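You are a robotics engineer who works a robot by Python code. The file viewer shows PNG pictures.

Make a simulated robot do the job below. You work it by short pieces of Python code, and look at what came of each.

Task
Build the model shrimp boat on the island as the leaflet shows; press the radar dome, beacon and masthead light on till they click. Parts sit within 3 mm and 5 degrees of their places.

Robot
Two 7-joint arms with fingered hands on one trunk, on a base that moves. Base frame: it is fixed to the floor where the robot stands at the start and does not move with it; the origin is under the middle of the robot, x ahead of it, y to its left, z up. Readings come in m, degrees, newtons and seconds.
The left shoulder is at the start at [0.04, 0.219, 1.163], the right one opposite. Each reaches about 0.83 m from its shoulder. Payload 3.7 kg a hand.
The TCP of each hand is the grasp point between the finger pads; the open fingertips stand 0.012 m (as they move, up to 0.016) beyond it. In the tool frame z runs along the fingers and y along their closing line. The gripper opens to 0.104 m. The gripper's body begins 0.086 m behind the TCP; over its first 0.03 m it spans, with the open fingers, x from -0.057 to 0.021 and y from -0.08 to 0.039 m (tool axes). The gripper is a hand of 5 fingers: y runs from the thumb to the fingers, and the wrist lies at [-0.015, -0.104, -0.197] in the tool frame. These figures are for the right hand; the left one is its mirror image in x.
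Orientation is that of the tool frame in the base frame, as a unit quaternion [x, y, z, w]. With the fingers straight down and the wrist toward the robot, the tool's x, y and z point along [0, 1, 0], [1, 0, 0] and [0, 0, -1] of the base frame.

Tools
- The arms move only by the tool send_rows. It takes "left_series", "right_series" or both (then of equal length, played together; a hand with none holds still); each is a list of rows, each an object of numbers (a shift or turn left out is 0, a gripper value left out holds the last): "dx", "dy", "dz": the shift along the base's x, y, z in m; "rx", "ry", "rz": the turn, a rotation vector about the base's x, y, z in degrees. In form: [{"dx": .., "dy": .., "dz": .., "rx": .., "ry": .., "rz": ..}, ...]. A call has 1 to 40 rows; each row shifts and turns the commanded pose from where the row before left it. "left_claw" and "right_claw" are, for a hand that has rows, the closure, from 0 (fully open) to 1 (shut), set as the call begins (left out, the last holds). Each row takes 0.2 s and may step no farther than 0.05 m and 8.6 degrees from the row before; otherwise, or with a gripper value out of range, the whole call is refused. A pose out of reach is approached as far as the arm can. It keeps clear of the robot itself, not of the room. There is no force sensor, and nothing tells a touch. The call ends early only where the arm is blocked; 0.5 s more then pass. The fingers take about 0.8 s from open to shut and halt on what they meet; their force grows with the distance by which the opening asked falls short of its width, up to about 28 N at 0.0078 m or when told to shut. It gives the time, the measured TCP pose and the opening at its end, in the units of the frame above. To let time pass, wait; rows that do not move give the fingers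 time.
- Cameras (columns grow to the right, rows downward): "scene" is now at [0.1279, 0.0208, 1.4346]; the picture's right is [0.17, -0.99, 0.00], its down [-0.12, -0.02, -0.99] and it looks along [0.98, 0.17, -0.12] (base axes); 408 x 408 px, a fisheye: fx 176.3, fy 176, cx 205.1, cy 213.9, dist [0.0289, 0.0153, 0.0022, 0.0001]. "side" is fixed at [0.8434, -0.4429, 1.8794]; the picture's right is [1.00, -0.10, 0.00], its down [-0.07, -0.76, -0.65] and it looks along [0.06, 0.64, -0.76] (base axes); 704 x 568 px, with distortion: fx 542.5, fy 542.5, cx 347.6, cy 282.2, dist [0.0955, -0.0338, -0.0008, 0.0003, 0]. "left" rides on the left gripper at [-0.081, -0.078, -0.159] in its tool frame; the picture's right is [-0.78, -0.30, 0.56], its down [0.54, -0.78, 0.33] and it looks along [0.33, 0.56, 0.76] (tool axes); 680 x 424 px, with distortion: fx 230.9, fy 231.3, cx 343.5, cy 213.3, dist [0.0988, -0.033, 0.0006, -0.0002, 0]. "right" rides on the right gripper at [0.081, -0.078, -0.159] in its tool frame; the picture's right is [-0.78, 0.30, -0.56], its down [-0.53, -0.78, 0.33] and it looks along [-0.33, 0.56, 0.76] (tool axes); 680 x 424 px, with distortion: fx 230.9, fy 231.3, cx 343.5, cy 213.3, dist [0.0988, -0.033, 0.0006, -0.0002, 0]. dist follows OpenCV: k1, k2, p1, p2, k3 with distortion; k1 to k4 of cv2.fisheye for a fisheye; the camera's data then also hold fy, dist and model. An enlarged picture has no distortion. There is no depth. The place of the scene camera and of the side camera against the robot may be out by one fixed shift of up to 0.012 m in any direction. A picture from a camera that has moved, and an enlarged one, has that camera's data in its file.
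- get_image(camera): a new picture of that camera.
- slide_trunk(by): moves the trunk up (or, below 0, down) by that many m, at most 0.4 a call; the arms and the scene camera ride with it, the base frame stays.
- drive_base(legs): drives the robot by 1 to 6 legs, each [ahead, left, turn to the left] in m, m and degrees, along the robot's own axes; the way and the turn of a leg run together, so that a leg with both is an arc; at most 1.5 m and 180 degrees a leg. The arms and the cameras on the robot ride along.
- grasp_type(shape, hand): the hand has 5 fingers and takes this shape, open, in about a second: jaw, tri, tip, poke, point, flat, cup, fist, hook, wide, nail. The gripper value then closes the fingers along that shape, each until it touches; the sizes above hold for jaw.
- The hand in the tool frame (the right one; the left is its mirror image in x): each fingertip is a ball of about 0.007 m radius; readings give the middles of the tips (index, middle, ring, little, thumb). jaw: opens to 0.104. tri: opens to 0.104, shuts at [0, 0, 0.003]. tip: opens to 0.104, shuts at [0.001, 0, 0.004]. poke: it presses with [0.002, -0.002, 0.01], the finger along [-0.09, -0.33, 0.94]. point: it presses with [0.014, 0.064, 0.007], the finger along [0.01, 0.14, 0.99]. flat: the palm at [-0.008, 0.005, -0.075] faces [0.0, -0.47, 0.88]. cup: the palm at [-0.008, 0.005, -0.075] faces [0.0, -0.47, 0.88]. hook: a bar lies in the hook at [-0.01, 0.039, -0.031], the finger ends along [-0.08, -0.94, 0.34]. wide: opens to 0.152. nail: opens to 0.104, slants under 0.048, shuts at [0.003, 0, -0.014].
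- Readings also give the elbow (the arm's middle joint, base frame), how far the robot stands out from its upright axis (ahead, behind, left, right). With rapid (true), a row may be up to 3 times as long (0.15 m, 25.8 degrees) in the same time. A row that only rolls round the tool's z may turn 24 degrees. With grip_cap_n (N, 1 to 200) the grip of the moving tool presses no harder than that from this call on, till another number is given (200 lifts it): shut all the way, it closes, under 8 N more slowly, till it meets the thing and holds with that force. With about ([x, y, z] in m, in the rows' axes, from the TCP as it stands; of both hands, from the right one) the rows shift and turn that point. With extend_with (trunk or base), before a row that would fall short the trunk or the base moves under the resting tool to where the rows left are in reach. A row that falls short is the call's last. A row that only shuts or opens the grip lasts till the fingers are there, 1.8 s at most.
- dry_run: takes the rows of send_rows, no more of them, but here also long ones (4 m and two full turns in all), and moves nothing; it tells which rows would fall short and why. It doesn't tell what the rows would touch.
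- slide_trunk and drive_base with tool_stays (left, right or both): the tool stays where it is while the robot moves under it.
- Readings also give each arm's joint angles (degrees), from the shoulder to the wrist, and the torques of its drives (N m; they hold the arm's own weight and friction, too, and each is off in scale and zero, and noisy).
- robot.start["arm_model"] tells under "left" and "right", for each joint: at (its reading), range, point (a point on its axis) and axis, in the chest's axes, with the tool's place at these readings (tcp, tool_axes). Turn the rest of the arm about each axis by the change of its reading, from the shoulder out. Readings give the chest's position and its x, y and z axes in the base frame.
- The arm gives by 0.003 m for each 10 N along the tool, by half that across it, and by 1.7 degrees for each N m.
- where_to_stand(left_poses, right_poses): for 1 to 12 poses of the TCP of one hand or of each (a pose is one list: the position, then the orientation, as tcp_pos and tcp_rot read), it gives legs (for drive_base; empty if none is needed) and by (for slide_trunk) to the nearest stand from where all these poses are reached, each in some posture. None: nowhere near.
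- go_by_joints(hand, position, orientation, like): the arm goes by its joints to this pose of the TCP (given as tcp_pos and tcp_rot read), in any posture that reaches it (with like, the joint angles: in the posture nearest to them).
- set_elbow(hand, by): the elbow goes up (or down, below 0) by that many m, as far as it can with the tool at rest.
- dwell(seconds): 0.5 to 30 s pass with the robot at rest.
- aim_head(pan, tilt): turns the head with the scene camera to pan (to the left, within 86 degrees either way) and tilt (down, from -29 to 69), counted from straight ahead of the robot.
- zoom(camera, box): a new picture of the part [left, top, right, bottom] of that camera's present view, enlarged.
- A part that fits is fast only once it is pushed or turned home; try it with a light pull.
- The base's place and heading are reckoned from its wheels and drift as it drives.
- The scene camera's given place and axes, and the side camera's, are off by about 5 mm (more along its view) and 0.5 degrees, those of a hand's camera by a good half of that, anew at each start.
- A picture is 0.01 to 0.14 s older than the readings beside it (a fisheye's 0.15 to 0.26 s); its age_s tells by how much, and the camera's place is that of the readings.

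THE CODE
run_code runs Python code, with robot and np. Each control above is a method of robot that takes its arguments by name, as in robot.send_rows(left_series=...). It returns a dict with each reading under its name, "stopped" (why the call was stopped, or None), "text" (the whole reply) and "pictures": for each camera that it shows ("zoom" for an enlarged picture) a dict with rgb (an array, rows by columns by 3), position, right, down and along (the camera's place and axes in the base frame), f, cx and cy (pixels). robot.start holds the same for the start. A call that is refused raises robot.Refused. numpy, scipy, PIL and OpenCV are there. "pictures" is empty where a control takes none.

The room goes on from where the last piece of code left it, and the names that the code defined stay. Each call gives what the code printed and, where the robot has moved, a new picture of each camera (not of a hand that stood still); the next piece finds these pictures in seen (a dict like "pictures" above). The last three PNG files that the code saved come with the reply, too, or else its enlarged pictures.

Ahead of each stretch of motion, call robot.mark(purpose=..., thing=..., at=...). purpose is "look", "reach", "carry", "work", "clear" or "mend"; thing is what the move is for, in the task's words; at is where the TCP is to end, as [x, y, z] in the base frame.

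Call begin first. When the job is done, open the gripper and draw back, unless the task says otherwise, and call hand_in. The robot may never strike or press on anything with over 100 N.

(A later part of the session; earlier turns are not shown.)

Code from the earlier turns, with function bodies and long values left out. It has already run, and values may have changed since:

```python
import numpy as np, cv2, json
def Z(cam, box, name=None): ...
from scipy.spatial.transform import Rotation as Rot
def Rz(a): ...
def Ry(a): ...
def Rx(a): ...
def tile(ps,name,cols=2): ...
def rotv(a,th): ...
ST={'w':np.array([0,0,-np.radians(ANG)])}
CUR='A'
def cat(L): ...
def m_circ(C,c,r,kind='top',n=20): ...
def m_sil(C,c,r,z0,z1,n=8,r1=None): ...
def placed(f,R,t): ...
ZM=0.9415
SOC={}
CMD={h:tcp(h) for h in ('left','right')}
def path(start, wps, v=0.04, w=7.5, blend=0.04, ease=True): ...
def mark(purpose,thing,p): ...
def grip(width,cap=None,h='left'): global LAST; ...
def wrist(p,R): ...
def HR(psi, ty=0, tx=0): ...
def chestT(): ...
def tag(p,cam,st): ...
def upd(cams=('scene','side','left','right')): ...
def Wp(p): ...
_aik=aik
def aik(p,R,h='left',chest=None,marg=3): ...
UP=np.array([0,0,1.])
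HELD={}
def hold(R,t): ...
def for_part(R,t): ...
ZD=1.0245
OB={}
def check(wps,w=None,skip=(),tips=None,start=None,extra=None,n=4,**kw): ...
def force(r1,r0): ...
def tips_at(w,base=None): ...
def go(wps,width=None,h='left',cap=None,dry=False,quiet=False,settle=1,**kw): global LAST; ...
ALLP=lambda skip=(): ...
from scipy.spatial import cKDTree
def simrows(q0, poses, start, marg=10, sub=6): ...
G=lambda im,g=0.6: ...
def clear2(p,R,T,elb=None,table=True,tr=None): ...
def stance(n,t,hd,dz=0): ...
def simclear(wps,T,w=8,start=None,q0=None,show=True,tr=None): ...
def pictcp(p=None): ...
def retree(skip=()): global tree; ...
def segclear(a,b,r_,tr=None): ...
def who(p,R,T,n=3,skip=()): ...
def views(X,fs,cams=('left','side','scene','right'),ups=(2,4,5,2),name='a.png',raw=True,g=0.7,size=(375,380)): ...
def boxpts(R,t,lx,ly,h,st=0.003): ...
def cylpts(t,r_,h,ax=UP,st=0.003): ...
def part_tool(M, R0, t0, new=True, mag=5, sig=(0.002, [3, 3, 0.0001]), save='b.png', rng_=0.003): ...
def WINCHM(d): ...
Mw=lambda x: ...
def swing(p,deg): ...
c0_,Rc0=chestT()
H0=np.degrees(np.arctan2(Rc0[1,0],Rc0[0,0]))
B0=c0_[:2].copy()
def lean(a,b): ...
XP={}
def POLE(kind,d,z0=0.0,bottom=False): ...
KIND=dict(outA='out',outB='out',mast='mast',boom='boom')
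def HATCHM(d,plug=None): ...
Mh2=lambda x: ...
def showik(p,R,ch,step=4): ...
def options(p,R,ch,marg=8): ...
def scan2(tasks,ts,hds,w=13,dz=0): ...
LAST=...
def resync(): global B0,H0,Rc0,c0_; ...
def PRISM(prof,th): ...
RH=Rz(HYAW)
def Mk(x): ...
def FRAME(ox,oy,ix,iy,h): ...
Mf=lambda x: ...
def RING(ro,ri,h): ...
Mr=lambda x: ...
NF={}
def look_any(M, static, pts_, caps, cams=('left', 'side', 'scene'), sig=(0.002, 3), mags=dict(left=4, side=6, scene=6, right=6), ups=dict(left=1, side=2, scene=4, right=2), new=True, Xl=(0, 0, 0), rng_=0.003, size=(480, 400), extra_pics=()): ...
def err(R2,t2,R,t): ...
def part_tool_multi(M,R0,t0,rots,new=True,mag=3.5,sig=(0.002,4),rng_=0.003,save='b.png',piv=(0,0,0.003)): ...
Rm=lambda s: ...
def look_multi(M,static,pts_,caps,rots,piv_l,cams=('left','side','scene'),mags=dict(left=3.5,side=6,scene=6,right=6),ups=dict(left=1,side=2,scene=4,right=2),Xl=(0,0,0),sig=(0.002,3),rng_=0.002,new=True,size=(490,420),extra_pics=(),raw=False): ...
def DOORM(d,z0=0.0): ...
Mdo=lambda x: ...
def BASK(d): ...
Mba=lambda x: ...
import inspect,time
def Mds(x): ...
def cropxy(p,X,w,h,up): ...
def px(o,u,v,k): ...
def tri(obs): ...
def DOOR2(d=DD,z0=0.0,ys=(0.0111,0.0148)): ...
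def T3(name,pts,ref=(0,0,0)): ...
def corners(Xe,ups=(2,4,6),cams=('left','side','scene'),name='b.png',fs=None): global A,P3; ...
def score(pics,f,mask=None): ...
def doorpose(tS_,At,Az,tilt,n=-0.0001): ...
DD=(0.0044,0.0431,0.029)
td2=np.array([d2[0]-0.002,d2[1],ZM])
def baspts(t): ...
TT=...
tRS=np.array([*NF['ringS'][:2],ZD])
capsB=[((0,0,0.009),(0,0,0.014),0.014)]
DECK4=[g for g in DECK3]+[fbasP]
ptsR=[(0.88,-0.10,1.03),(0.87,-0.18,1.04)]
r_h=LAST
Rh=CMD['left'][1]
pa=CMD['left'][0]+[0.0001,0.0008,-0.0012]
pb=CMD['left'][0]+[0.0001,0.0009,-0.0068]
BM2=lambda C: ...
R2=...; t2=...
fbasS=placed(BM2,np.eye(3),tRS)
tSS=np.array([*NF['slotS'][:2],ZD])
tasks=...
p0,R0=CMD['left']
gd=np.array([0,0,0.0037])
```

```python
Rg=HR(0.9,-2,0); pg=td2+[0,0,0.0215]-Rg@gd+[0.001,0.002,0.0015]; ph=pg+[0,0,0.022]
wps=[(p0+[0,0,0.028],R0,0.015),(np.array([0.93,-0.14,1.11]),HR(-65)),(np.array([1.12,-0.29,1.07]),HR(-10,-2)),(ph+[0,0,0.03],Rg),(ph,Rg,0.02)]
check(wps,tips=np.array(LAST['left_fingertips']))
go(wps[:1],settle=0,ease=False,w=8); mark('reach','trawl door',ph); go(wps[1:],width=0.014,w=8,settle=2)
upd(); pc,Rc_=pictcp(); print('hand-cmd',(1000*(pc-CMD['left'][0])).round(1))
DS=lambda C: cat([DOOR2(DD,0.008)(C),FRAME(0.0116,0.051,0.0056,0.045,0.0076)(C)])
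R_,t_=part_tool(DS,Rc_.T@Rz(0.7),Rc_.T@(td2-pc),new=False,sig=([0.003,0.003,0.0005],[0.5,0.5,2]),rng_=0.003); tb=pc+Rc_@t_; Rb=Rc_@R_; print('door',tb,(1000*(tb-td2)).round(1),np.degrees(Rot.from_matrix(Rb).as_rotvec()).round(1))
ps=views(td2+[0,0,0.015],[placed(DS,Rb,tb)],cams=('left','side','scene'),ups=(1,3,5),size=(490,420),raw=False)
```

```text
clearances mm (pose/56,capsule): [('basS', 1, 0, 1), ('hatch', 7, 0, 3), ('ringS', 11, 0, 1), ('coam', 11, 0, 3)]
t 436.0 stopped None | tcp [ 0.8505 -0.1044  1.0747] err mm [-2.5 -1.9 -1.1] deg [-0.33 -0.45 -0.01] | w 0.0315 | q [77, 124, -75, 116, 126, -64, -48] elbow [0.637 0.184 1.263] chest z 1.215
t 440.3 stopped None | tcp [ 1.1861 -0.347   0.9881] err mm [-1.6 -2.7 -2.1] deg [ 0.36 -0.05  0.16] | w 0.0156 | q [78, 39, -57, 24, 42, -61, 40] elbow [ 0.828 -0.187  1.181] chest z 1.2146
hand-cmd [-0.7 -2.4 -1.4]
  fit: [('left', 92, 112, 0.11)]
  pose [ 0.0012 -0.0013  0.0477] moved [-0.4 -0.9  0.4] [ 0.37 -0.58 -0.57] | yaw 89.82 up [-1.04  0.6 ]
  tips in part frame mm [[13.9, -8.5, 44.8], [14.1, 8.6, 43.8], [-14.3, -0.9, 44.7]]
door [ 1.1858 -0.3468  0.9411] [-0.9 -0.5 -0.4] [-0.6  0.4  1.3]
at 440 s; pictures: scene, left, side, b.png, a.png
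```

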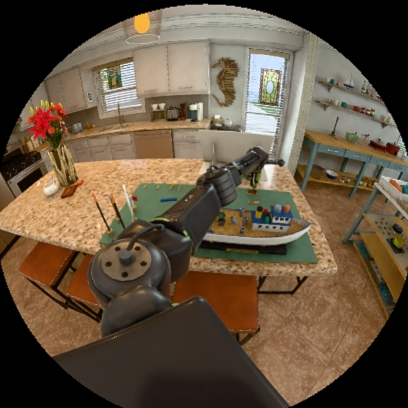

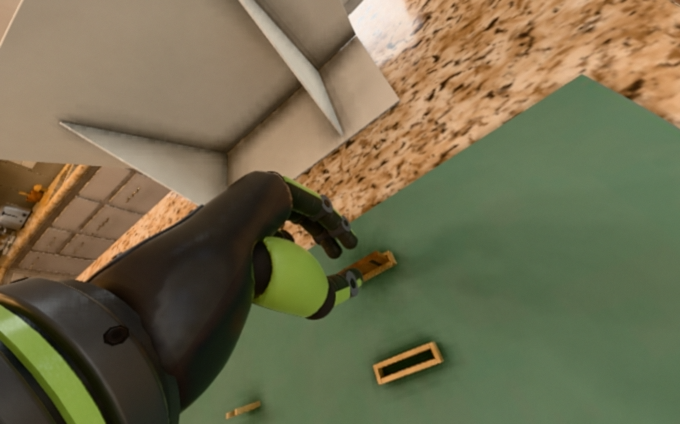

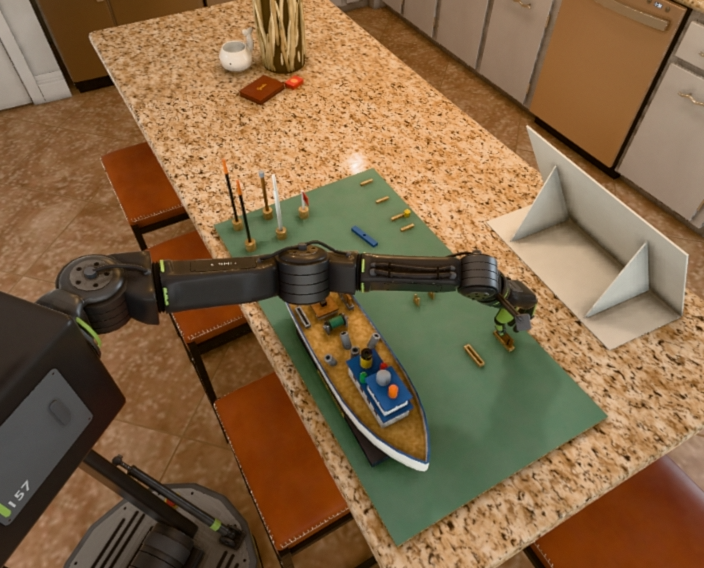

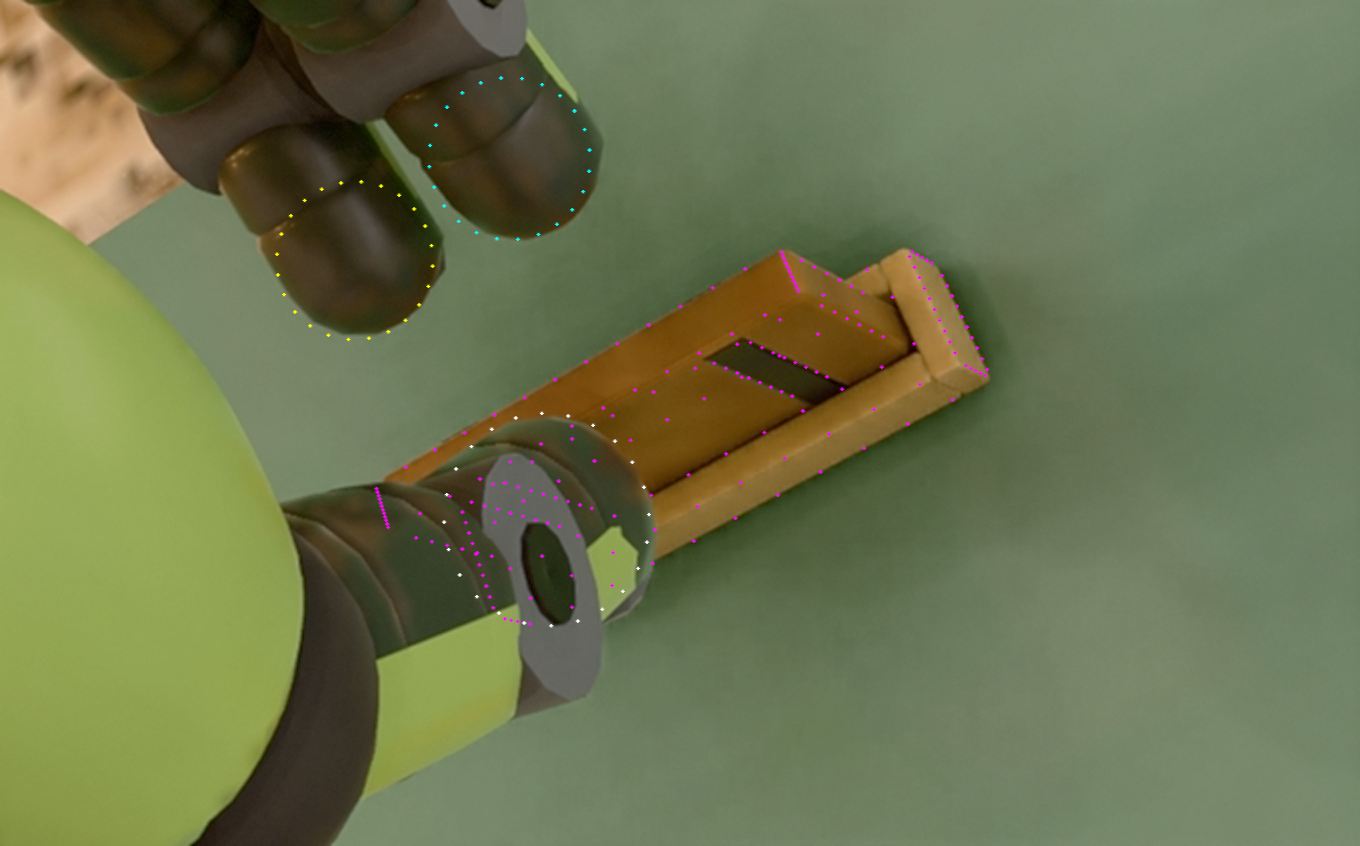

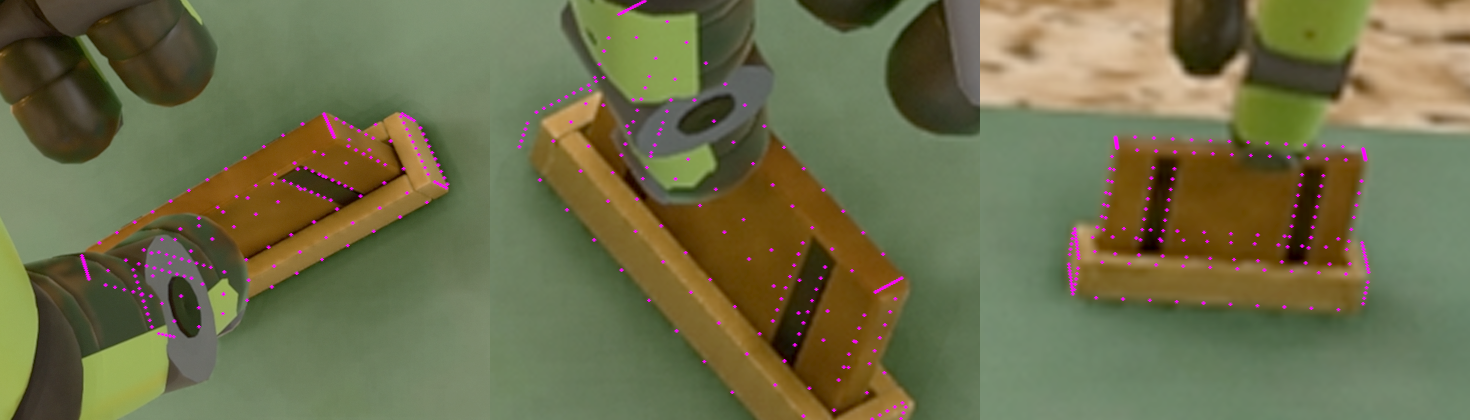

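```python
pg=CMD['left'][0]+[0.0004,0.0002,-0.0222]
mark('reach','trawl door',pg); go([(pg,Rg,0.012)]); grip(0.0,cap=4)
upd(); pc,Rc_=pictcp(); R_,t_=part_tool(DOOR2(DD,0.008),Rc_.T@Rb,Rc_.T@(tb-pc),new=False,sig=([0.002,0.002,0.0007],[1,2,2]),rng_=0.002); HELD['R']=R_.copy(); HELD['t']=t_.copy()
print({k:np.round(v,4) for k,v in XP.items()},KIND); print(SOC)
```

```text
t 441.2 stopped None | tcp [ 1.186  -0.3478  0.9655] err mm [-2.1 -3.7 -2.5] deg [ 0.29  0.04 -0.1 ] | w 0.0156 | q [77, 37, -56, 21, 42, -57, 39] elbow [ 0.829 -0.191  1.176] chest z 1.2146
t 442.5 stopped None | tcp [ 1.1863 -0.3476  0.9658] err mm [-1.8 -3.6 -2.2] deg [ 0.27 -0.12  0.07] | w 0.0001 | q [77, 37, -56, 20, 42, -57, 39] elbow [ 0.826 -0.193  1.175] chest z 1.2146
tips [[-0.0083, 0.0083, 0.0041], [0.0091, 0.0078, 0.0047], [0.025, -0.0073, -0.0581], [0.0357, -0.008, -0.0645], [-0.0001, -0.0095, 0.0034]]
  fit: [('left', 45, 55, 0.12)]
  pose [-0.     -0.0009  0.0244] moved [ 0.9  1.4 -1.9] [0.21 0.82 0.54] | yaw 90.33 up [-1.89  0.84]
  tips in part frame mm [[8.8, -7.4, 20.8], [8.2, 9.7, 19.6], [-8.7, 0.5, 20.9]]
{'outA': array([0.8346, 0.1402, 0.002 , 0.0089, 0.0036, 0.1645, 0.1994, 0.0029]), 'outB': array([0.8334, 0.219 , 0.0021, 0.0064, 0.0036, 0.1657, 0.2011, 0.0028]), 'mast': array([0.9134, 0.1412, 0.0028, 0.0054, 0.005 , 0.1465, 0.1853, 0.0035]), 'boom': array([0.9124, 0.2205, 0.0019, 0.0075, 0.0042, 0.1263, 0.138 , 0.0061])} {'outA': 'out', 'outB': 'out', 'mast': 'mast', 'boom': 'boom'}
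{'mast': array([ 0.8779, -0.2847,  1.0507, -0.0003, -0.0001,  0.0084,  0.005 ]), 'port': array([ 0.9273, -0.2752,  1.0487,  0.0067,  0.3668,  0.0075,  0.004 ]), 'stbd': array([ 0.8286, -0.2746,  1.0489, -0.0033, -0.3839,  0.0075,  0.004 ]), 'boom': array([ 0.8781, -0.2413,  1.0469, -0.5618,  0.0054,  0.008 ,  0.0045])}
at 443 s; pictures: scene, left, side, b.png
```

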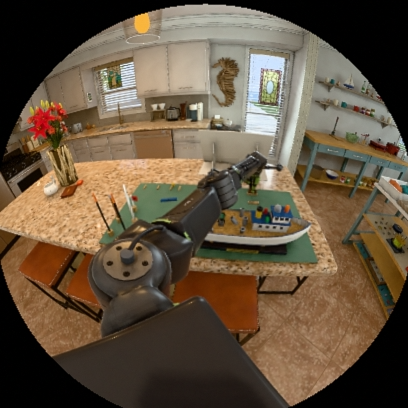

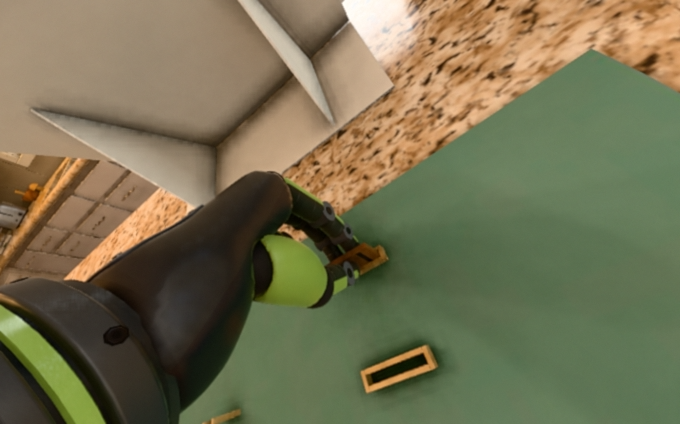

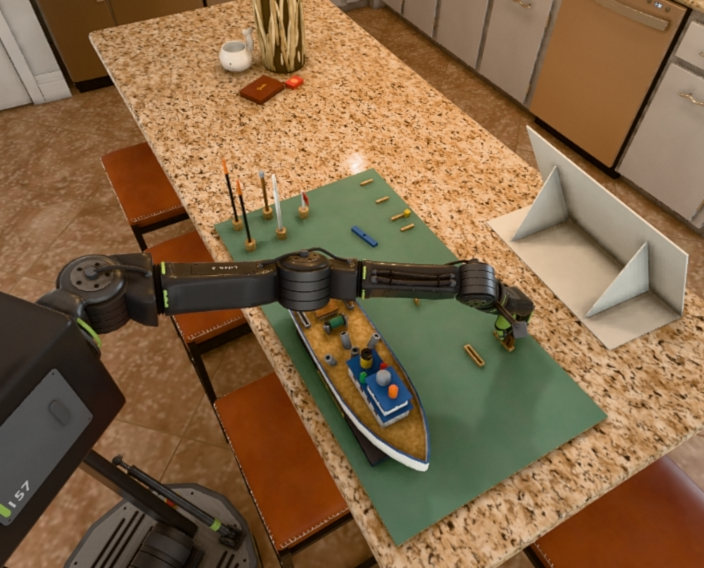

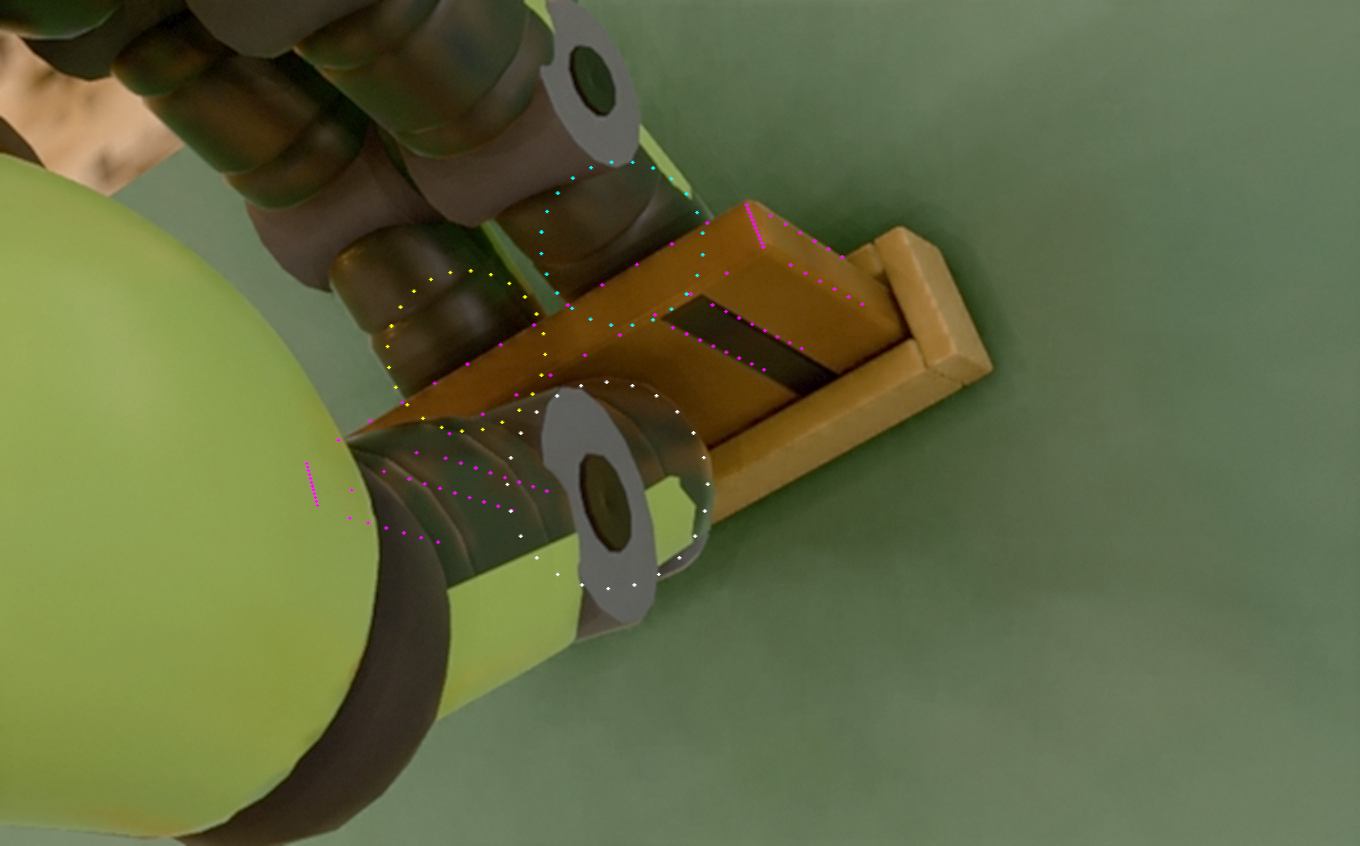

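```python
OB.pop('door2',None); OB.pop('dome',None) if False else None
def axis_of(k):
    s=SOC[k]; a=(Rx(np.degrees(s[3]))@Ry(np.degrees(s[4])))[:,2]; return a
print({k:axis_of(k).round(3) for k in SOC})
AX={k:axis_of(k) for k in SOC}; MO={k:SOC[k][:3].copy() for k in SOC}
def tiltR(a):
    v=np.cross(UP,a); s=np.linalg.norm(v); return np.eye(3) if s<1e-9 else rotv(v/s,np.arctan2(s,a[2]))
FUT={'mast':np.vstack([cylpts(np.array([0.8779,-0.2847,ZD]),0.005,0.1465),cylpts(np.array([0.8779,-0.2847,ZD+0.1465]),0.0035,0.039)]),
 'ct':boxpts(RH,np.array([0.8779,-0.2847,ZD+0.1465]),0.0785,0.0137,0.0085),'ml':cylpts(np.array([0.8779,-0.2847,ZD+0.178]),0.0071,0.02),
 'port':cylpts(MO['port']-0.024*AX['port'],0.0036,0.2,AX['port']),'stbd':cylpts(MO['stbd']-0.024*AX['stbd'],0.0036,0.2,AX['stbd']),'boom':cylpts(MO['boom']-0.024*AX['boom'],0.005,0.138,AX['boom'])}
def mktree(skip,add): return cKDTree(np.vstack([ALLP(skip)]+[FUT[k] for k in add]))
TRS={'slot':mktree((),()),'mastpick':mktree(('mastH_rod',),()),'mast':mktree(('mastH_rod',),()),'ctpick':mktree(('mastH_rod','ct'),('mast',)),'ct':mktree(('mastH_rod','ct'),()),'mlpick':mktree(('mastH_rod','ct','ml','strip0','strip1','strip2','strip3'),('mast','ct')),'ml':mktree(('mastH_rod','ct','ml'),('ct',)),
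 'outA':mktree(('mastH_rod','outA_rod'),('mast','ct','ml')),'outB':mktree(('mastH_rod','outA_rod','outB_rod'),('mast','ct','ml')),'port':mktree(('mastH_rod','outA_rod'),('mast','ct','ml')),'stbd':mktree(('mastH_rod','outA_rod','outB_rod'),('mast','ct','ml','port')),
 'boompick':mktree(('mastH_rod','outA_rod','outB_rod','boomH_rod'),('mast','ct','ml','port','stbd')),'flagpick':mktree(('mastH_rod','outA_rod','outB_rod','flagH_rod','flagcloth'),('mast','ct','ml','port','stbd'))}
TRS['boom']=TRS['boompick']; TRS['flag']=TRS['flagpick']
def feas(p,a,ch,tr,T,psis,hc=0.004,fc=0.018):
    out=[]
    for psi in psis:
        R=tiltR(np.array(a))@HR(psi); o,tb=clear2(np.array(p),R,T,tr=tr)
        if o.min()<hc: continue
        W=wrist(np.array(p),R); n=0
        for x in options(np.array(p),R,ch,10):
            if x[4][2]>1.12 and segclear(W,x[4],0.048,tr)>fc and x[2]>-1e9: n+=1
        if n>=5: out.append(psi)
    return out
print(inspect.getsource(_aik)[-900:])
```

```text
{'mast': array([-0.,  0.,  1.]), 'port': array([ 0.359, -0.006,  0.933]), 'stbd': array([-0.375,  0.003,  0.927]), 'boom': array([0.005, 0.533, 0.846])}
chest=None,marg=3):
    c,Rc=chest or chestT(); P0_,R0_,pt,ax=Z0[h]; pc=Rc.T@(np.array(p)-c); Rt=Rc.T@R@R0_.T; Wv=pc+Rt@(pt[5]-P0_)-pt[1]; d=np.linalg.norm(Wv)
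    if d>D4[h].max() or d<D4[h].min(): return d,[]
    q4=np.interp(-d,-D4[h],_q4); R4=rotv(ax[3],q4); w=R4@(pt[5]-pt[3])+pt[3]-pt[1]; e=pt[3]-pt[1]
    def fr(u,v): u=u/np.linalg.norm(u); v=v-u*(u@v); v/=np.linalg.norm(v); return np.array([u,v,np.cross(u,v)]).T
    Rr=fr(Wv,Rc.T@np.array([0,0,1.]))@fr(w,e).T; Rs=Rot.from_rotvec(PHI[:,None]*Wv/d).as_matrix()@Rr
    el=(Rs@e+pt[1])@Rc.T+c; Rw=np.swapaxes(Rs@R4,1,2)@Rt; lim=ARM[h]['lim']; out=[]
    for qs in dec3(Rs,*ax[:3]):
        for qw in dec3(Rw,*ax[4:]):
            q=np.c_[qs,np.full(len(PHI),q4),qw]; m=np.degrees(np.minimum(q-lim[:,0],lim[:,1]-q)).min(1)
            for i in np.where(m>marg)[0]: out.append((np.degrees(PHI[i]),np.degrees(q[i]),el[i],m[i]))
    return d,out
at 443 s; pictures: none, as the robot has not moved
```

```python
Tn=tips_at(0.014,TT)
def pole_pt(k,h): return np.array([XP[k][0],XP[k][1],ZM+h])
TASK={'slot':([tSS+[0,0,0.028]],UP,[0]),
 'mastpick':([pole_pt('mast',0.140),pole_pt('mast',0.175)],UP,range(-150,61,30)),
 'mast':([np.array([0.8779,-0.2847,ZD+0.140]),np.array([0.8779,-0.2847,ZD+0.18])],UP,range(-150,61,30)),
 'ctpick':([np.array([1.0856,0.0445,ZM+0.014])],UP,[13,103,-76]),
 'ct':([np.array([0.8779,-0.2847,ZD+0.16]),np.array([0.8779,-0.2847,ZD+0.205])],UP,[-90,0,90]),
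 'mlpick':([np.array([1.2154,0.06,ZM+0.015])],UP,range(-60,91,30)),
 'ml':([np.array([0.8779,-0.2847,ZD+0.195]),np.array([0.8779,-0.2847,ZD+0.215])],UP,range(-150,61,30)),
 'outA':([pole_pt('outA',0.152),pole_pt('outA',0.185)],UP,range(-150,61,30)),'outB':([pole_pt('outB',0.152),pole_pt('outB',0.185)],UP,range(-150,61,30)),
 'port':([MO['port']+0.128*AX['port'],MO['port']+0.165*AX['port']],AX['port'],range(-150,61,30)),'stbd':([MO['stbd']+0.128*AX['stbd'],MO['stbd']+0.165*AX['stbd']],AX['stbd'],range(-150,61,30)),
 'boompick':([pole_pt('boom',0.105),pole_pt('boom',0.14)],UP,range(-150,61,30)),'boom':([MO['boom']+0.083*AX['boom'],MO['boom']+0.12*AX['boom']],AX['boom'],range(-150,61,30)),
 'flagpick':([np.array([0.9914,0.17,ZM+0.072])],UP,[4]),'flag':([np.array([0.879,-0.066,ZD+0.075])],UP,[180,0])}
def scan3(keys,sts):
    for (n_,t_,hd) in sts:
        ch=stance(n_,t_,hd); row=[]
        for k in keys:
            ps_,a,psis=TASK[k]; ok=list(psis)
            for p in ps_: ok=feas(p,a,ch,TRS[k],Tn,ok)
            row.append('%s:%s'%(k,('%d..%d'%(min(ok),max(ok)) if len(ok)>2 else ','.join(map(str,ok))) or '.'))
        print('%.2f %.2f %d |'%(n_,t_,hd),' '.join(row))
t0_=time.time(); scan3(['slot','mastpick','mast','ctpick','ct','mlpick','ml'],[(0.3374,t_,hd) for t_ in (-0.215,-0.15,-0.08) for hd in (-50,-40,-30,-20,-10)]); print(time.time()-t0_)
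```

```text
0.34 -0.21 -50 | slot:. mastpick:-90,-60 mast:-150..-30 ctpick:13,103 ct:-90 mlpick:. ml:-120..-30
0.34 -0.21 -40 | slot:. mastpick:-90..60 mast:-150..30 ctpick:103 ct:-90,0 mlpick:. ml:-120..0
0.34 -0.21 -30 | slot:. mastpick:-60..30 mast:-120..30 ctpick:. ct:-90,0 mlpick:. ml:-120..30
0.34 -0.21 -20 | slot:0 mastpick:-90..30 mast:-120..30 ctpick:13 ct:-90,0 mlpick:. ml:-120..30
0.34 -0.21 -10 | slot:0 mastpick:-90..60 mast:-120..30 ctpick:13 ct:-90,0 mlpick:. ml:-90..30
0.34 -0.15 -50 | slot:. mastpick:-90..60 mast:-150..0 ctpick:13,103 ct:-90,0 mlpick:30 ml:-150..0
0.34 -0.15 -40 | slot:. mastpick:-90..30 mast:-150..30 ctpick:103 ct:-90,0 mlpick:. ml:-120..30
0.34 -0.15 -30 | slot:0 mastpick:-90..30 mast:-120..30 ctpick:. ct:-90,0 mlpick:. ml:-120..30
0.34 -0.15 -20 | slot:0 mastpick:-90..30 mast:-120..30 ctpick:. ct:-90,0 mlpick:. ml:-120..30
0.34 -0.15 -10 | slot:0 mastpick:-90..60 mast:-90..30 ctpick:13 ct:-90,0 mlpick:. ml:-90..30
0.34 -0.08 -50 | slot:. mastpick:-120..60 mast:-150..0 ctpick:103,-76 ct:-90,0 mlpick:0,30 ml:-120..0
0.34 -0.08 -40 | slot:0 mastpick:-90..30 mast:-120..30 ctpick:. ct:-90,0 mlpick:. ml:-120..30
0.34 -0.08 -30 | slot:0 mastpick:-120..0 mast:-120..30 ctpick:. ct:-90,0 mlpick:. ml:-120..30
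0.34 -0.08 -20 | slot:0 mastpick:-120..60 mast:-90..30 ctpick:. ct:-90,0 mlpick:. ml:-90..0
0.34 -0.08 -10 | slot:0 mastpick:-120..60 mast:-90..0 ctpick:. ct:. mlpick:. ml:-60,-30
34.99232840538025
at 443 s; pictures: none, as the robot has not moved
```

```python
print([(k,LAST[k]) for k in LAST if 'stands' in k or 'out' in k]); print({k:np.round(v,3) for k,v in ST.items()})
for k in ('mastpick','mast','ml'): TASK[k]=(TASK[k][0],TASK[k][1],[-90,-45,0])
TASK['mlpick']=(TASK['mlpick'][0],UP,[-30,0,15,30,60])
scan3(['slot','mastpick','mast','ctpick','ct','mlpick','ml'],[(0.3374,t_,hd) for t_ in (-0.11,-0.07,-0.03,0.02) for hd in (-65,-58,-52,-46)])
```

```text
[("left joints allow a turn about the tool's z of", [30.0, 0.0]), ('stands out', [0.693, 0.305, 0.637, 0.597])]
{'w': array([ 0.012, -0.009, -0.4  ]), 's4': array([-0.088, -0.212, -0.274]), 'A': array([-0.092, -0.214, -0.271]), 'B': array([-0.092, -0.216, -0.265]), 'C': array([-0.091, -0.215, -0.265]), 'D': array([-0.093, -0.214, -0.27 ]), 'E': array([-0.095, -0.217, -0.261]), 'F': array([-0.094, -0.216, -0.267])}
0.34 -0.11 -65 | slot:. mastpick:. mast:-90,-45 ctpick:13,-76 ct:. mlpick:0..30 ml:.
0.34 -0.11 -58 | slot:. mastpick:. mast:-90,-45 ctpick:13,103 ct:-90 mlpick:0..30 ml:-90,-45
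0.34 -0.11 -52 | slot:. mastpick:-90 mast:-90..0 ctpick:103 ct:-90,0 mlpick:0..30 ml:-90..0
0.34 -0.11 -46 | slot:. mastpick:-90..0 mast:-90..0 ctpick:103 ct:-90,0 mlpick:15 ml:-90..0
0.34 -0.07 -65 | slot:. mastpick:. mast:-90,-45 ctpick:13,-76 ct:-90 mlpick:0,30 ml:-90,-45
0.34 -0.07 -58 | slot:. mastpick:-90 mast:-90..0 ctpick:-76..103 ct:-90,0 mlpick:0..30 ml:-90..0
0.34 -0.07 -52 | slot:. mastpick:-90 mast:-90..0 ctpick:103 ct:-90,0 mlpick:0..30 ml:-90..0
0.34 -0.07 -46 | slot:0 mastpick:-90..0 mast:-90..0 ctpick:103 ct:-90,0 mlpick:0,15 ml:-90..0
0.34 -0.03 -65 | slot:. mastpick:. mast:-90,-45 ctpick:-76..103 ct:-90 mlpick:-30,30 ml:-90,-45
0.34 -0.03 -58 | slot:0 mastpick:-90 mast:-90..0 ctpick:13,103 ct:-90,0 mlpick:0..30 ml:-90..0
0.34 -0.03 -52 | slot:0 mastpick:-90..0 mast:-90..0 ctpick:103 ct:-90,0 mlpick:0..30 ml:-90..0
0.34 -0.03 -46 | slot:0 mastpick:-90..0 mast:-90..0 ctpick:103 ct:-90,0 mlpick:15 ml:-90..0
0.34 0.02 -65 | slot:. mastpick:. mast:-90..0 ctpick:-76..103 ct:-90,0 mlpick:-30..30 ml:-90..0
0.34 0.02 -58 | slot:0 mastpick:-90,0 mast:-90..0 ctpick:103 ct:-90,0 mlpick:0..30 ml:-90..0
0.34 0.02 -52 | slot:0 mastpick:-90..0 mast:-90..0 ctpick:103 ct:-90,0 mlpick:0,15 ml:-90..0
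0.34 0.02 -46 | slot:0 mastpick:-90..0 mast:-90..0 ctpick:-76 ct:-90,0 mlpick:. ml:-90..0
at 443 s; pictures: none, as the robot has not moved
```

```python
scan3(['outA','outB','port','stbd','boompick','boom','flagpick','flag'],[(0.3374,-0.03,-55),(0.3374,-0.03,-40),(0.3374,-0.03,-25),(0.3374,-0.03,-10),(0.3374,-0.12,-25),(0.3374,-0.12,-10),(0.3374,-0.21,-25),(0.3374,-0.21,-10),(0.27,-0.03,-40),(0.27,-0.03,-25),(0.27,-0.1,-25),(0.27,-0.1,-10)])
upd(); P3=[tag(Z('side',[0,150,480,537]),'side',CUR),tag(Z('scene',[20,215,290,408]),'scene',CUR)]; tile([G(p['rgb'],0.7) for p in P3],'a.png',2); print([p['rgb'].shape for p in P3])
```

```text
0.34 -0.03 -55 | outA:-150,-120 outB:. port:-60..0 stbd:-150..0 boompick:-150..-90 boom:-150..60 flagpick:4 flag:.
0.34 -0.03 -40 | outA:-120..-30 outB:-120..-60 port:. stbd:-150..30 boompick:-90..30 boom:-150..60 flagpick:4 flag:0
0.34 -0.03 -25 | outA:-120..0 outB:-90..0 port:. stbd:-150..0 boompick:-120..30 boom:-150..60 flagpick:4 flag:0
0.34 -0.03 -10 | outA:-120..60 outB:-120..60 port:. stbd:-120..-30 boompick:-120..60 boom:-120..60 flagpick:4 flag:0
0.34 -0.12 -25 | outA:-90..0 outB:-90..30 port:. stbd:-150..30 boompick:-90..30 boom:-150..60 flagpick:4 flag:0
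0.34 -0.12 -10 | outA:-120..60 outB:-90..30 port:. stbd:-150..0 boompick:-90..60 boom:-150..60 flagpick:4 flag:0
0.34 -0.21 -25 | outA:-90..30 outB:-60..60 port:-30,0 stbd:-150..30 boompick:-60..60 boom:-150..60 flagpick:4 flag:0
0.34 -0.21 -10 | outA:-90..30 outB:-90..30 port:. stbd:-150..60 boompick:-60..60 boom:-150..60 flagpick:4 flag:0
0.27 -0.03 -40 | outA:-90..0 outB:-90..30 port:. stbd:-150..30 boompick:-90..30 boom:-150..60 flagpick:4 flag:0
0.27 -0.03 -25 | outA:-120..30 outB:-90..0 port:. stbd:-150..30 boompick:-90..60 boom:-120..60 flagpick:4 flag:0
0.27 -0.10 -25 | outA:-120..30 outB:-90..30 port:. stbd:-150..30 boompick:-90..60 boom:-120..60 flagpick:4 flag:0
0.27 -0.10 -10 | outA:-90..60 outB:-90..60 port:. stbd:-150..0 boompick:-60..60 boom:-90..60 flagpick:4 flag:0
[(570, 704, 3), (408, 408, 3)]
at 443 s; pictures: a.png
```

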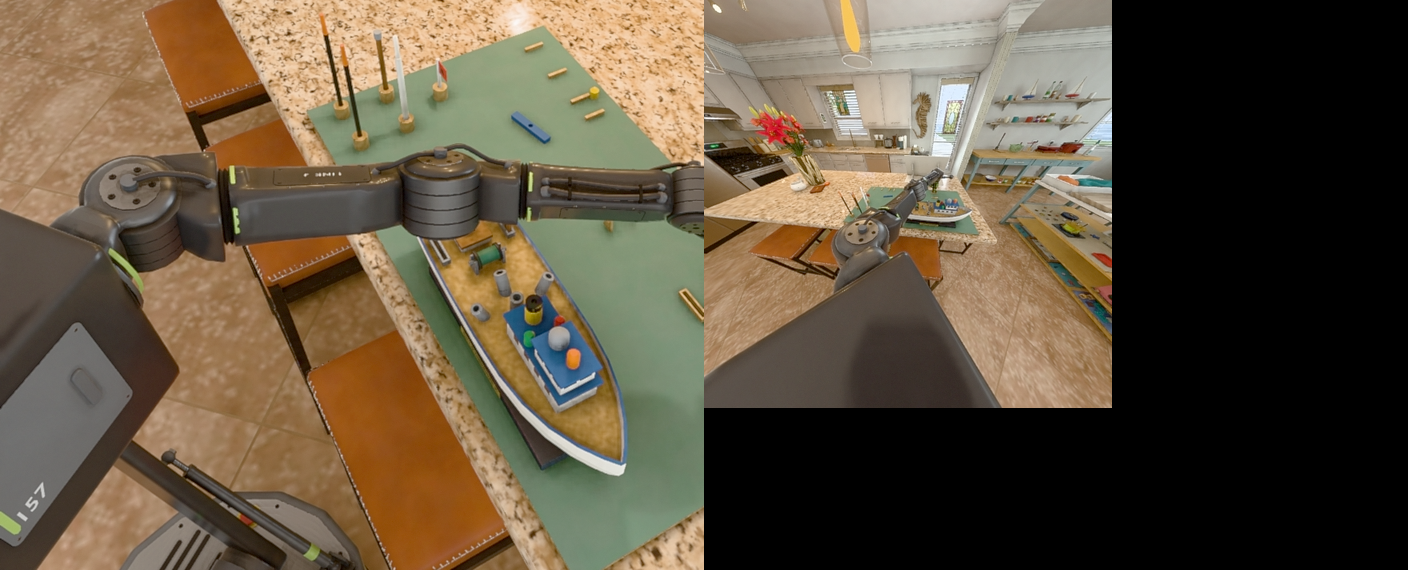

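```python
def on_z(p,u,v,z):
    q=Wp(p); d=np.array(q['along'])+(u-q['cx'])/q['f']*np.array(q['right'])+(v-q['cy'])/q['f']*np.array(q['down']); o=np.array(q['position']); return o+d*(z-o[2])/d[2]
for z in (0.60,0.66):
    print(z,[on_z(P3[0],u,v,z)[:2].round(3).tolist() for u,v in ((389,568),(307,374),(265,286),(209,147),(186,110),(144,8))])
print('base rim',[on_z(P3[0],u,v,0.2)[:2].round(3).tolist() for u,v in ((275,490),(325,506),(355,545),(215,495),(130,555))])
Pz=[tag(Z('side',[120,330,340,507]),'side',CUR),tag(Z('scene',[170,260,290,380]),'scene',CUR)]; tile([G(p['rgb'],0.6) for p in Pz],'a.png',2)
```

```text
0.6 [[0.628, -0.355], [0.628, 0.004], [0.62, 0.214], [0.624, 0.619], [0.609, 0.757], [0.609, 1.179]]
0.66 [[0.627, -0.373], [0.627, -0.032], [0.62, 0.169], [0.624, 0.554], [0.61, 0.686], [0.61, 1.088]]
base rim [[0.485, 0.02], [0.564, -0.06], [0.589, -0.16], [0.373, 0.069], [0.194, 0.032]]
at 443 s; pictures: a.png
```

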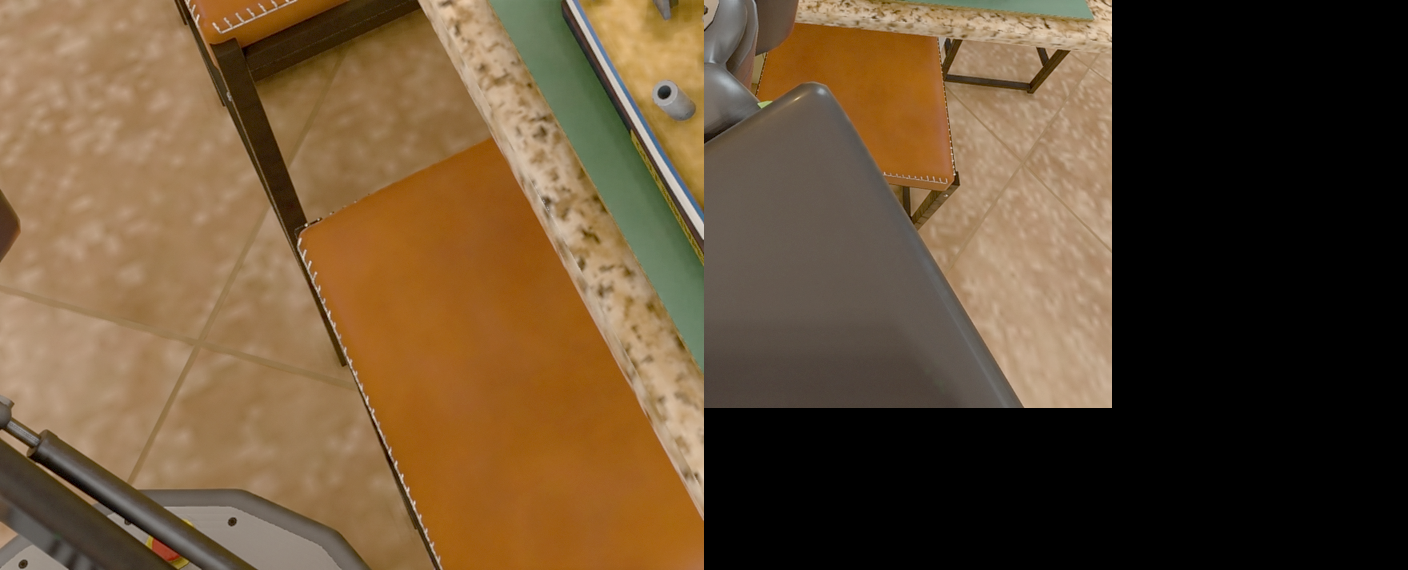

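```python
_chestT=chestT if '_chestT' not in globals() else _chestT
OVR=[None]
def chestT(*a,**k): return OVR[0] if OVR[0] is not None else _chestT(*a,**k)
def ride(p,R,ch0,ch1):
    D=ch1[1]@ch0[1].T; return ch1[0]+D@(np.array(p)-ch0[0]),D@R
ch0=chestT(); chG=stance(0.335,-0.03,-55); chG=(np.array([0.335,-0.03,ch0[0][2]]),chG[1])
OB.pop('door2',None); retree(); T=np.array(LAST['left_fingertips']); p0,R0=CMD['left']
pH,RHh=for_part(RH,tSS+[0,0,0.0086+0.008]); 
for nn in (0.95,0.90):
    pA,RA=np.array([nn,-0.165,1.125]),RHh; P1,R1=ride(pA,RA,chG,ch0); print(P1)
    wps=[(p0+[0,0,0.016],R0,0.008),(p0+[-0.01,0,0.05],R0,0.03),(np.array([1.06,-0.315,1.11]),R1),(P1,R1)]
    ex=[(HELD['t']+HELD['R']@np.array([0,-0.02,0.002]),HELD['t']+HELD['R']@np.array([0,0.02,0.002]),0.003)]
    simclear(wps,T); check(wps,tips=T,extra=ex,skip=('door2_stand',)); q1=simrows(LAST['left_joint angles'],path(CMD['left'],wps,w=8),CMD['left'],sub=3)[-1][0]
    OVR[0]=chG; wps2=[(pH+[0.012,0,0.035],RHh),(pH,RHh,0.015)]; simclear(wps2+[(pH-[0,0,0.014],RHh)],T,start=(pA,RA),q0=q1); OVR[0]=None
print(who(pH-[0,0,0.0136],RHh,tips_at(0.011,TT),5))
```

```text
[ 0.9627 -0.3006  1.1245]
12 rows (hand,caps,forearm,table,joint): [(9, 3, 68, 111, 18), (14, 3, 71, 116, 19), (25, 3, 78, 128, 22), (46, 3, 88, 148, 31), (72, 3, 90, 173, 41), (95, 11, 90, 195, 34), (117, 3, 95, 199, 27), (126, 11, 101, 204, 20), (105, 11, 107, 207, 15), (85, 11, 112, 209, 10), (73, 11, 122, 228, 9), (66, 11, 122, 235, 9)]
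  end q [85, 70, -67, 108, 55, -105, 82] elbow [ 0.824 -0.013  1.225] wrist [ 0.854 -0.289  1.319]
  clearances mm (pose/33,capsule): [('door1_stand', 55, 0, 11), ('sock_port', 59, 32, 18), ('funnel', 66, 32, 11), ('rim', 66, 32, 18)]
8 rows (hand,caps,forearm,table,joint): [(58, 11, 36, 239, 9), (51, 3, 48, 251, 9), (48, 3, 65, 249, 9), (40, 3, 76, 239, 9), (34, 3, 74, 227, 9), (24, 3, 70, 212, 10), (13, 3, 66, 199, 12), (6, 11, 65, 192, 12)]
  end q [106, 70, -103, 132, 60, -102, 113] elbow [0.834 0.133 1.257] wrist [ 0.725 -0.139  1.246]
[ 0.9128 -0.3047  1.1245]
13 rows (hand,caps,forearm,table,joint): [(9, 3, 68, 111, 18), (14, 3, 71, 117, 19), (26, 3, 79, 129, 23), (48, 3, 89, 150, 32), (75, 3, 90, 176, 40), (98, 11, 90, 196, 33), (121, 3, 96, 200, 26), (122, 11, 102, 205, 19), (99, 11, 107, 207, 14), (79, 11, 115, 212, 9), (52, 11, 127, 240, 9), (31, 11, 132, 262, 9), (26, 11, 135, 265, 9)]
  end q [105, 71, -89, 117, 63, -105, 93] elbow [ 0.821 -0.007  1.258] wrist [ 0.804 -0.293  1.319]
  clearances mm (pose/37,capsule): [('funnel', 24, 36, 18), ('red', 29, 36, 18), ('wr', 36, 36, 18), ('peg1', 37, 36, 18)]
7 rows (hand,caps,forearm,table,joint): [(60, 3, 68, 262, 9), (51, 3, 74, 252, 9), (40, 3, 77, 238, 9), (33, 3, 75, 225, 10), (23, 3, 71, 211, 11), (12, 3, 67, 198, 12), (6, 11, 66, 192, 12)]
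  end q [106, 70, -104, 132, 60, -102, 113] elbow [0.834 0.133 1.258] wrist [ 0.725 -0.139  1.246]
[(7, 'hatch', 3), (7, 'rim', 11), (8, 'slotS', 11), (11, 'coam', 3), (16, 'deck', 3)]
at 443 s; pictures: none, as the robot has not moved
```

```python
def best(p,R,ch,tr,fc=0.025):
    W=wrist(np.array(p),R); o=[(x[0],x[1],1000*segclear(W,x[4],0.048,tr),x[3],x[4]) for x in options(np.array(p),R,ch,6) if x[4][2]>1.12]; o=[x for x in o if x[2]>1000*fc]
    if not o: return '.'
    b=max(o,key=lambda x:min(x[1],x[2]/2)); return 'n%d m%d c%d'%(len(o),b[1],b[2])
TK={'slot':(pH,RHh,'slot'),'ct13':(np.array([1.0856,0.0445,ZM+0.012]),HR(13.5),'ctpick'),'ct103':(np.array([1.0856,0.0445,ZM+0.012]),HR(103.5),'ctpick'),'ct-76':(np.array([1.0856,0.0445,ZM+0.012]),HR(-76.5),'ctpick'),'ml15':(np.array([1.2154,0.06,ZM+0.015]),HR(15),'mlpick'),
 'mastpk':(pole_pt('mast',0.14),HR(-70),'mastpick'),'mast':(np.array([0.8779,-0.2847,ZD+0.175]),HR(-60),'mast'),'ct0':(np.array([0.8779,-0.2847,ZD+0.2]),HR(0),'ct'),'ct-90':(np.array([0.8779,-0.2847,ZD+0.2]),HR(-90),'ct'),'port':(MO['port']+0.128*AX['port'],tiltR(AX['port'])@HR(-30),'port')}
print('%-12s'%'',*['%-13s'%k for k in TK])
for t_,hd in ((-0.10,-45),(-0.07,-45),(-0.07,-50),(-0.04,-45),(-0.04,-50),(-0.04,-55),(0.0,-50),(0.0,-55),(0.0,-60),(0.04,-55),(0.04,-62)):
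    ch=stance(0.336,t_,hd); ch=(np.array([0.336,t_,ch0[0][2]]),ch[1]); print('%-12s'%('%.2f %d'%(t_,hd)),*['%-13s'%best(p,R,ch,TRS[k]) for p,R,k in TK.values()])
```

```text
slot          ct13          ct103         ct-76         ml15          mastpk        mast          ct0           ct-90         port         
-0.10 -45    n10 m9 c39    .             n23 m18 c83   .             .             n23 m28 c65   n21 m43 c131  n14 m24 c252  n21 m43 c146  n23 m36 c143 
-0.07 -45    n11 m13 c65   .             n28 m17 c79   n4 m12 c29    .             n23 m30 c68   n23 m45 c139  n16 m24 c257  n22 m44 c153  n24 m36 c143 
-0.07 -50    n8 m9 c51     .             n17 m17 c70   n2 m16 c28    n8 m18 c38    n19 m23 c54   n20 m42 c130  n14 m22 c250  n20 m42 c144  n22 m35 c144 
-0.04 -45    n13 m18 c104  n2 m13 c25    .             n3 m13 c26    .             n24 m32 c74   n24 m45 c148  n18 m25 c252  n24 m45 c152  n25 m36 c143 
-0.04 -50    n10 m14 c78   .             n18 m16 c66   n3 m13 c30    n6 m19 c31    n21 m25 c61   n22 m44 c138  n15 m23 c246  n21 m43 c143  n23 m35 c143 
-0.04 -55    n8 m10 c65    .             n14 m17 c65   .             n6 m17 c36    n7 m18 c51    n19 m42 c129  n12 m20 c239  n19 m42 c135  n21 m34 c144 
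0.00 -50     n13 m20 c115  n2 m16 c27    n27 m14 c62   n3 m15 c32    n3 m13 c27    n23 m28 c73   n24 m44 c146  n16 m24 c248  n23 m45 c150  n25 m36 c143 
0.00 -55     n9 m16 c105   .             n15 m16 c59   n1 m12 c25    n6 m19 c32    n14 m21 c55   n21 m43 c138  n13 m22 c242  n21 m44 c142  n23 m35 c144 
0.00 -60     n7 m12 c93    n3 m47 c36    n11 m16 c61   n3 m19 c32    n5 m17 c36    .             n19 m41 c130  n11 m19 c237  n18 m42 c135  n21 m34 c144 
0.04 -55     n12 m22 c126  n2 m21 c25    n20 m14 c54   n3 m20 c31    n5 m17 c29    n19 m24 c72   n23 m43 c137  n16 m23 c243  n23 m45 c149  n25 m35 c143 
0.04 -62     n8 m18 c117   n2 m51 c34    n11 m15 c57   n4 m20 c38    n6 m18 c38    .             n20 m41 c130  n12 m20 c240  n19 m42 c135  n22 m34 c144
at 443 s; pictures: none, as the robot has not moved
```

```python
def lst(p,R,ch,tr,step=3):
    W=wrist(np.array(p),R); d,o=aik(np.array(p),R,chest=ch); o=[x for x in o if x[1][5]<0 and x[2][2]>1.1 and -150<x[0]<40]
    for x in o[::step]: print('  phi %d'%x[0],x[1].round().astype(int).tolist(),'m %d'%x[3],'el',x[2].round(3),'c %d'%(1000*segclear(W,x[2],0.048,tr)),'cu %d'%(1000*segclear(x[2],ch[0]+ch[1]@np.array([0.04,0.219,0])-[0,0,0.0],0.05,tr)))
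chG=(np.array([0.336,-0.05,ch0[0][2]]),stance(0.336,-0.05,-50)[1])
for k in ('ml15','ct13','ct103','ct-76'):
    p,R,tk=TK[k]; print(k); lst(p,R,chG,TRS[tk],4)
```

```text
ml15
  phi -147 [59, 52, -10, 28, 17, -61, 27] m 25 el [0.833 0.083 1.141] c 4 cu 2
  phi -135 [61, 55, -22, 28, 27, -60, 30] m 25 el [0.834 0.092 1.148] c -3 cu -5
  phi -123 [63, 57, -36, 28, 37, -59, 33] m 25 el [0.835 0.099 1.156] c -9 cu -11
  phi -111 [67, 59, -51, 28, 47, -57, 36] m 25 el [0.837 0.104 1.166] c -9 cu -11
  phi -99 [71, 61, -66, 28, 58, -54, 38] m 25 el [0.838 0.107 1.177] c -4 cu -6
  phi -87 [77, 62, -83, 28, 68, -52, 40] m 25 el [0.839 0.108 1.188] c 4 cu 2
  phi -75 [83, 62, -100, 28, 79, -49, 41] m 25 el [0.841 0.106 1.199] c 14 cu 12
  phi -63 [88, 61, -116, 28, 91, -46, 41] m 25 el [0.842 0.102 1.209] c 25 cu 23
  phi -51 [93, 59, -132, 28, 103, -43, 41] m 15 el [0.843 0.096 1.218] c 36 cu 34
  phi 33 [95, 42, 144, 28, -153, -35, 13] m 3 el [0.843 0.025 1.229] c 89 cu 88
ct13
  phi -75 [-53, 94, 35, 86, 56, -60, 78] m 13 el [0.793 0.234 1.232] c 15 cu 45
  phi -63 [-32, 102, 6, 86, 61, -53, 84] m 33 el [0.798 0.219 1.269] c 34 cu 78
  phi -51 [-32, 110, -4, 86, 66, -45, 89] m 34 el [0.803 0.197 1.303] c 52 cu 111
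  phi -39 [-34, 117, -10, 86, 71, -37, 93] m 29 el [0.806 0.168 1.331] c 68 cu 132
  phi -27 [-38, 125, -16, 86, 76, -29, 98] m 21 el [0.808 0.134 1.353] c 82 cu 149
  phi -14 [-42, 133, -22, 86, 81, -20, 102] m 14 el [0.808 0.096 1.367] c 93 cu 164
  phi -3 [-46, 140, -28, 86, 86, -12, 105] m 7 el [0.807 0.056 1.373] c 103 cu 177
  phi -111 [5, 69, 5, 86, 37, -78, 60] m 36 el [0.773 0.229 1.114] c -29 cu 7
  phi -99 [5, 77, -4, 86, 44, -73, 66] m 42 el [0.78  0.239 1.152] c -26 cu 3
  phi -87 [17, 85, -26, 86, 50, -67, 73] m 48 el [0.787 0.241 1.192] c -4 cu 17
  phi 14 [126, 30, 143, 86, -110, -1, -46] m 4 el [ 0.803 -0.004  1.367] c 113 cu 193
  phi 27 [120, 24, 136, 86, -87, -9, -60] m 10 el [ 0.799 -0.042  1.353] c 114 cu 201
  phi 39 [114, 19, 130, 86, -82, -18, -57] m 17 el [ 0.794 -0.076  1.331] c 114 cu 202
ct103
  phi -108 [70, 52, -59, 32, 42, -112, 126] m 3 el [0.839 0.059 1.163] c 31 cu 29
  phi -96 [75, 53, -74, 32, 54, -109, 128] m 6 el [0.841 0.062 1.177] c 33 cu 31
  phi -84 [81, 53, -90, 32, 66, -106, 130] m 9 el [0.843 0.062 1.19 ] c 39 cu 37
  phi -72 [86, 53, -106, 32, 78, -103, 131] m 12 el [0.844 0.058 1.203] c 50 cu 47
  phi -59 [91, 52, -121, 32, 89, -99, 132] m 15 el [0.845 0.053 1.216] c 62 cu 59
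  phi -48 [95, 50, -136, 32, 101, -96, 131] m 11 el [0.845 0.044 1.227] c 75 cu 72
ct-76
  phi -21 [-57, 116, -9, 48, -161, -57, -99] m 3 el [0.827 0.147 1.282] c 68 cu 85
  phi -9 [-59, 121, -18, 48, -147, -60, -105] m 6 el [0.831 0.126 1.287] c 73 cu 90
  phi 3 [-63, 125, -26, 48, -134, -63, -109] m 3 el [0.835 0.104 1.289] c 77 cu 94
  phi -132 [27, 64, 8, 48, 82, -84, -66] m 30 el [0.798 0.184 1.113] c -12 cu -4
  phi -119 [27, 69, -3, 48, 93, -79, -66] m 36 el [0.798 0.197 1.13 ] c -24 cu -12
  phi -108 [29, 74, -16, 48, 104, -74, -67] m 41 el [0.799 0.207 1.151] c -31 cu -17
  phi -96 [38, 78, -36, 48, 115, -69, -68] m 45 el [0.802 0.212 1.172] c -20 cu -10
  phi -84 [58, 81, -67, 48, 127, -65, -71] m 36 el [0.805 0.212 1.194] c -2 cu 5
  phi -72 [89, 81, -108, 48, 140, -61, -75] m 23 el [0.808 0.208 1.216] c 16 cu 25
  phi -59 [111, 78, -141, 48, 154, -58, -80] m 6 el [0.812 0.2   1.236] c 35 cu 44
  phi 29 [108, 46, 136, 48, -107, -73, -116] m 10 el [0.841 0.057 1.275] c 81 cu 99
at 443 s; pictures: none, as the robot has not moved
```

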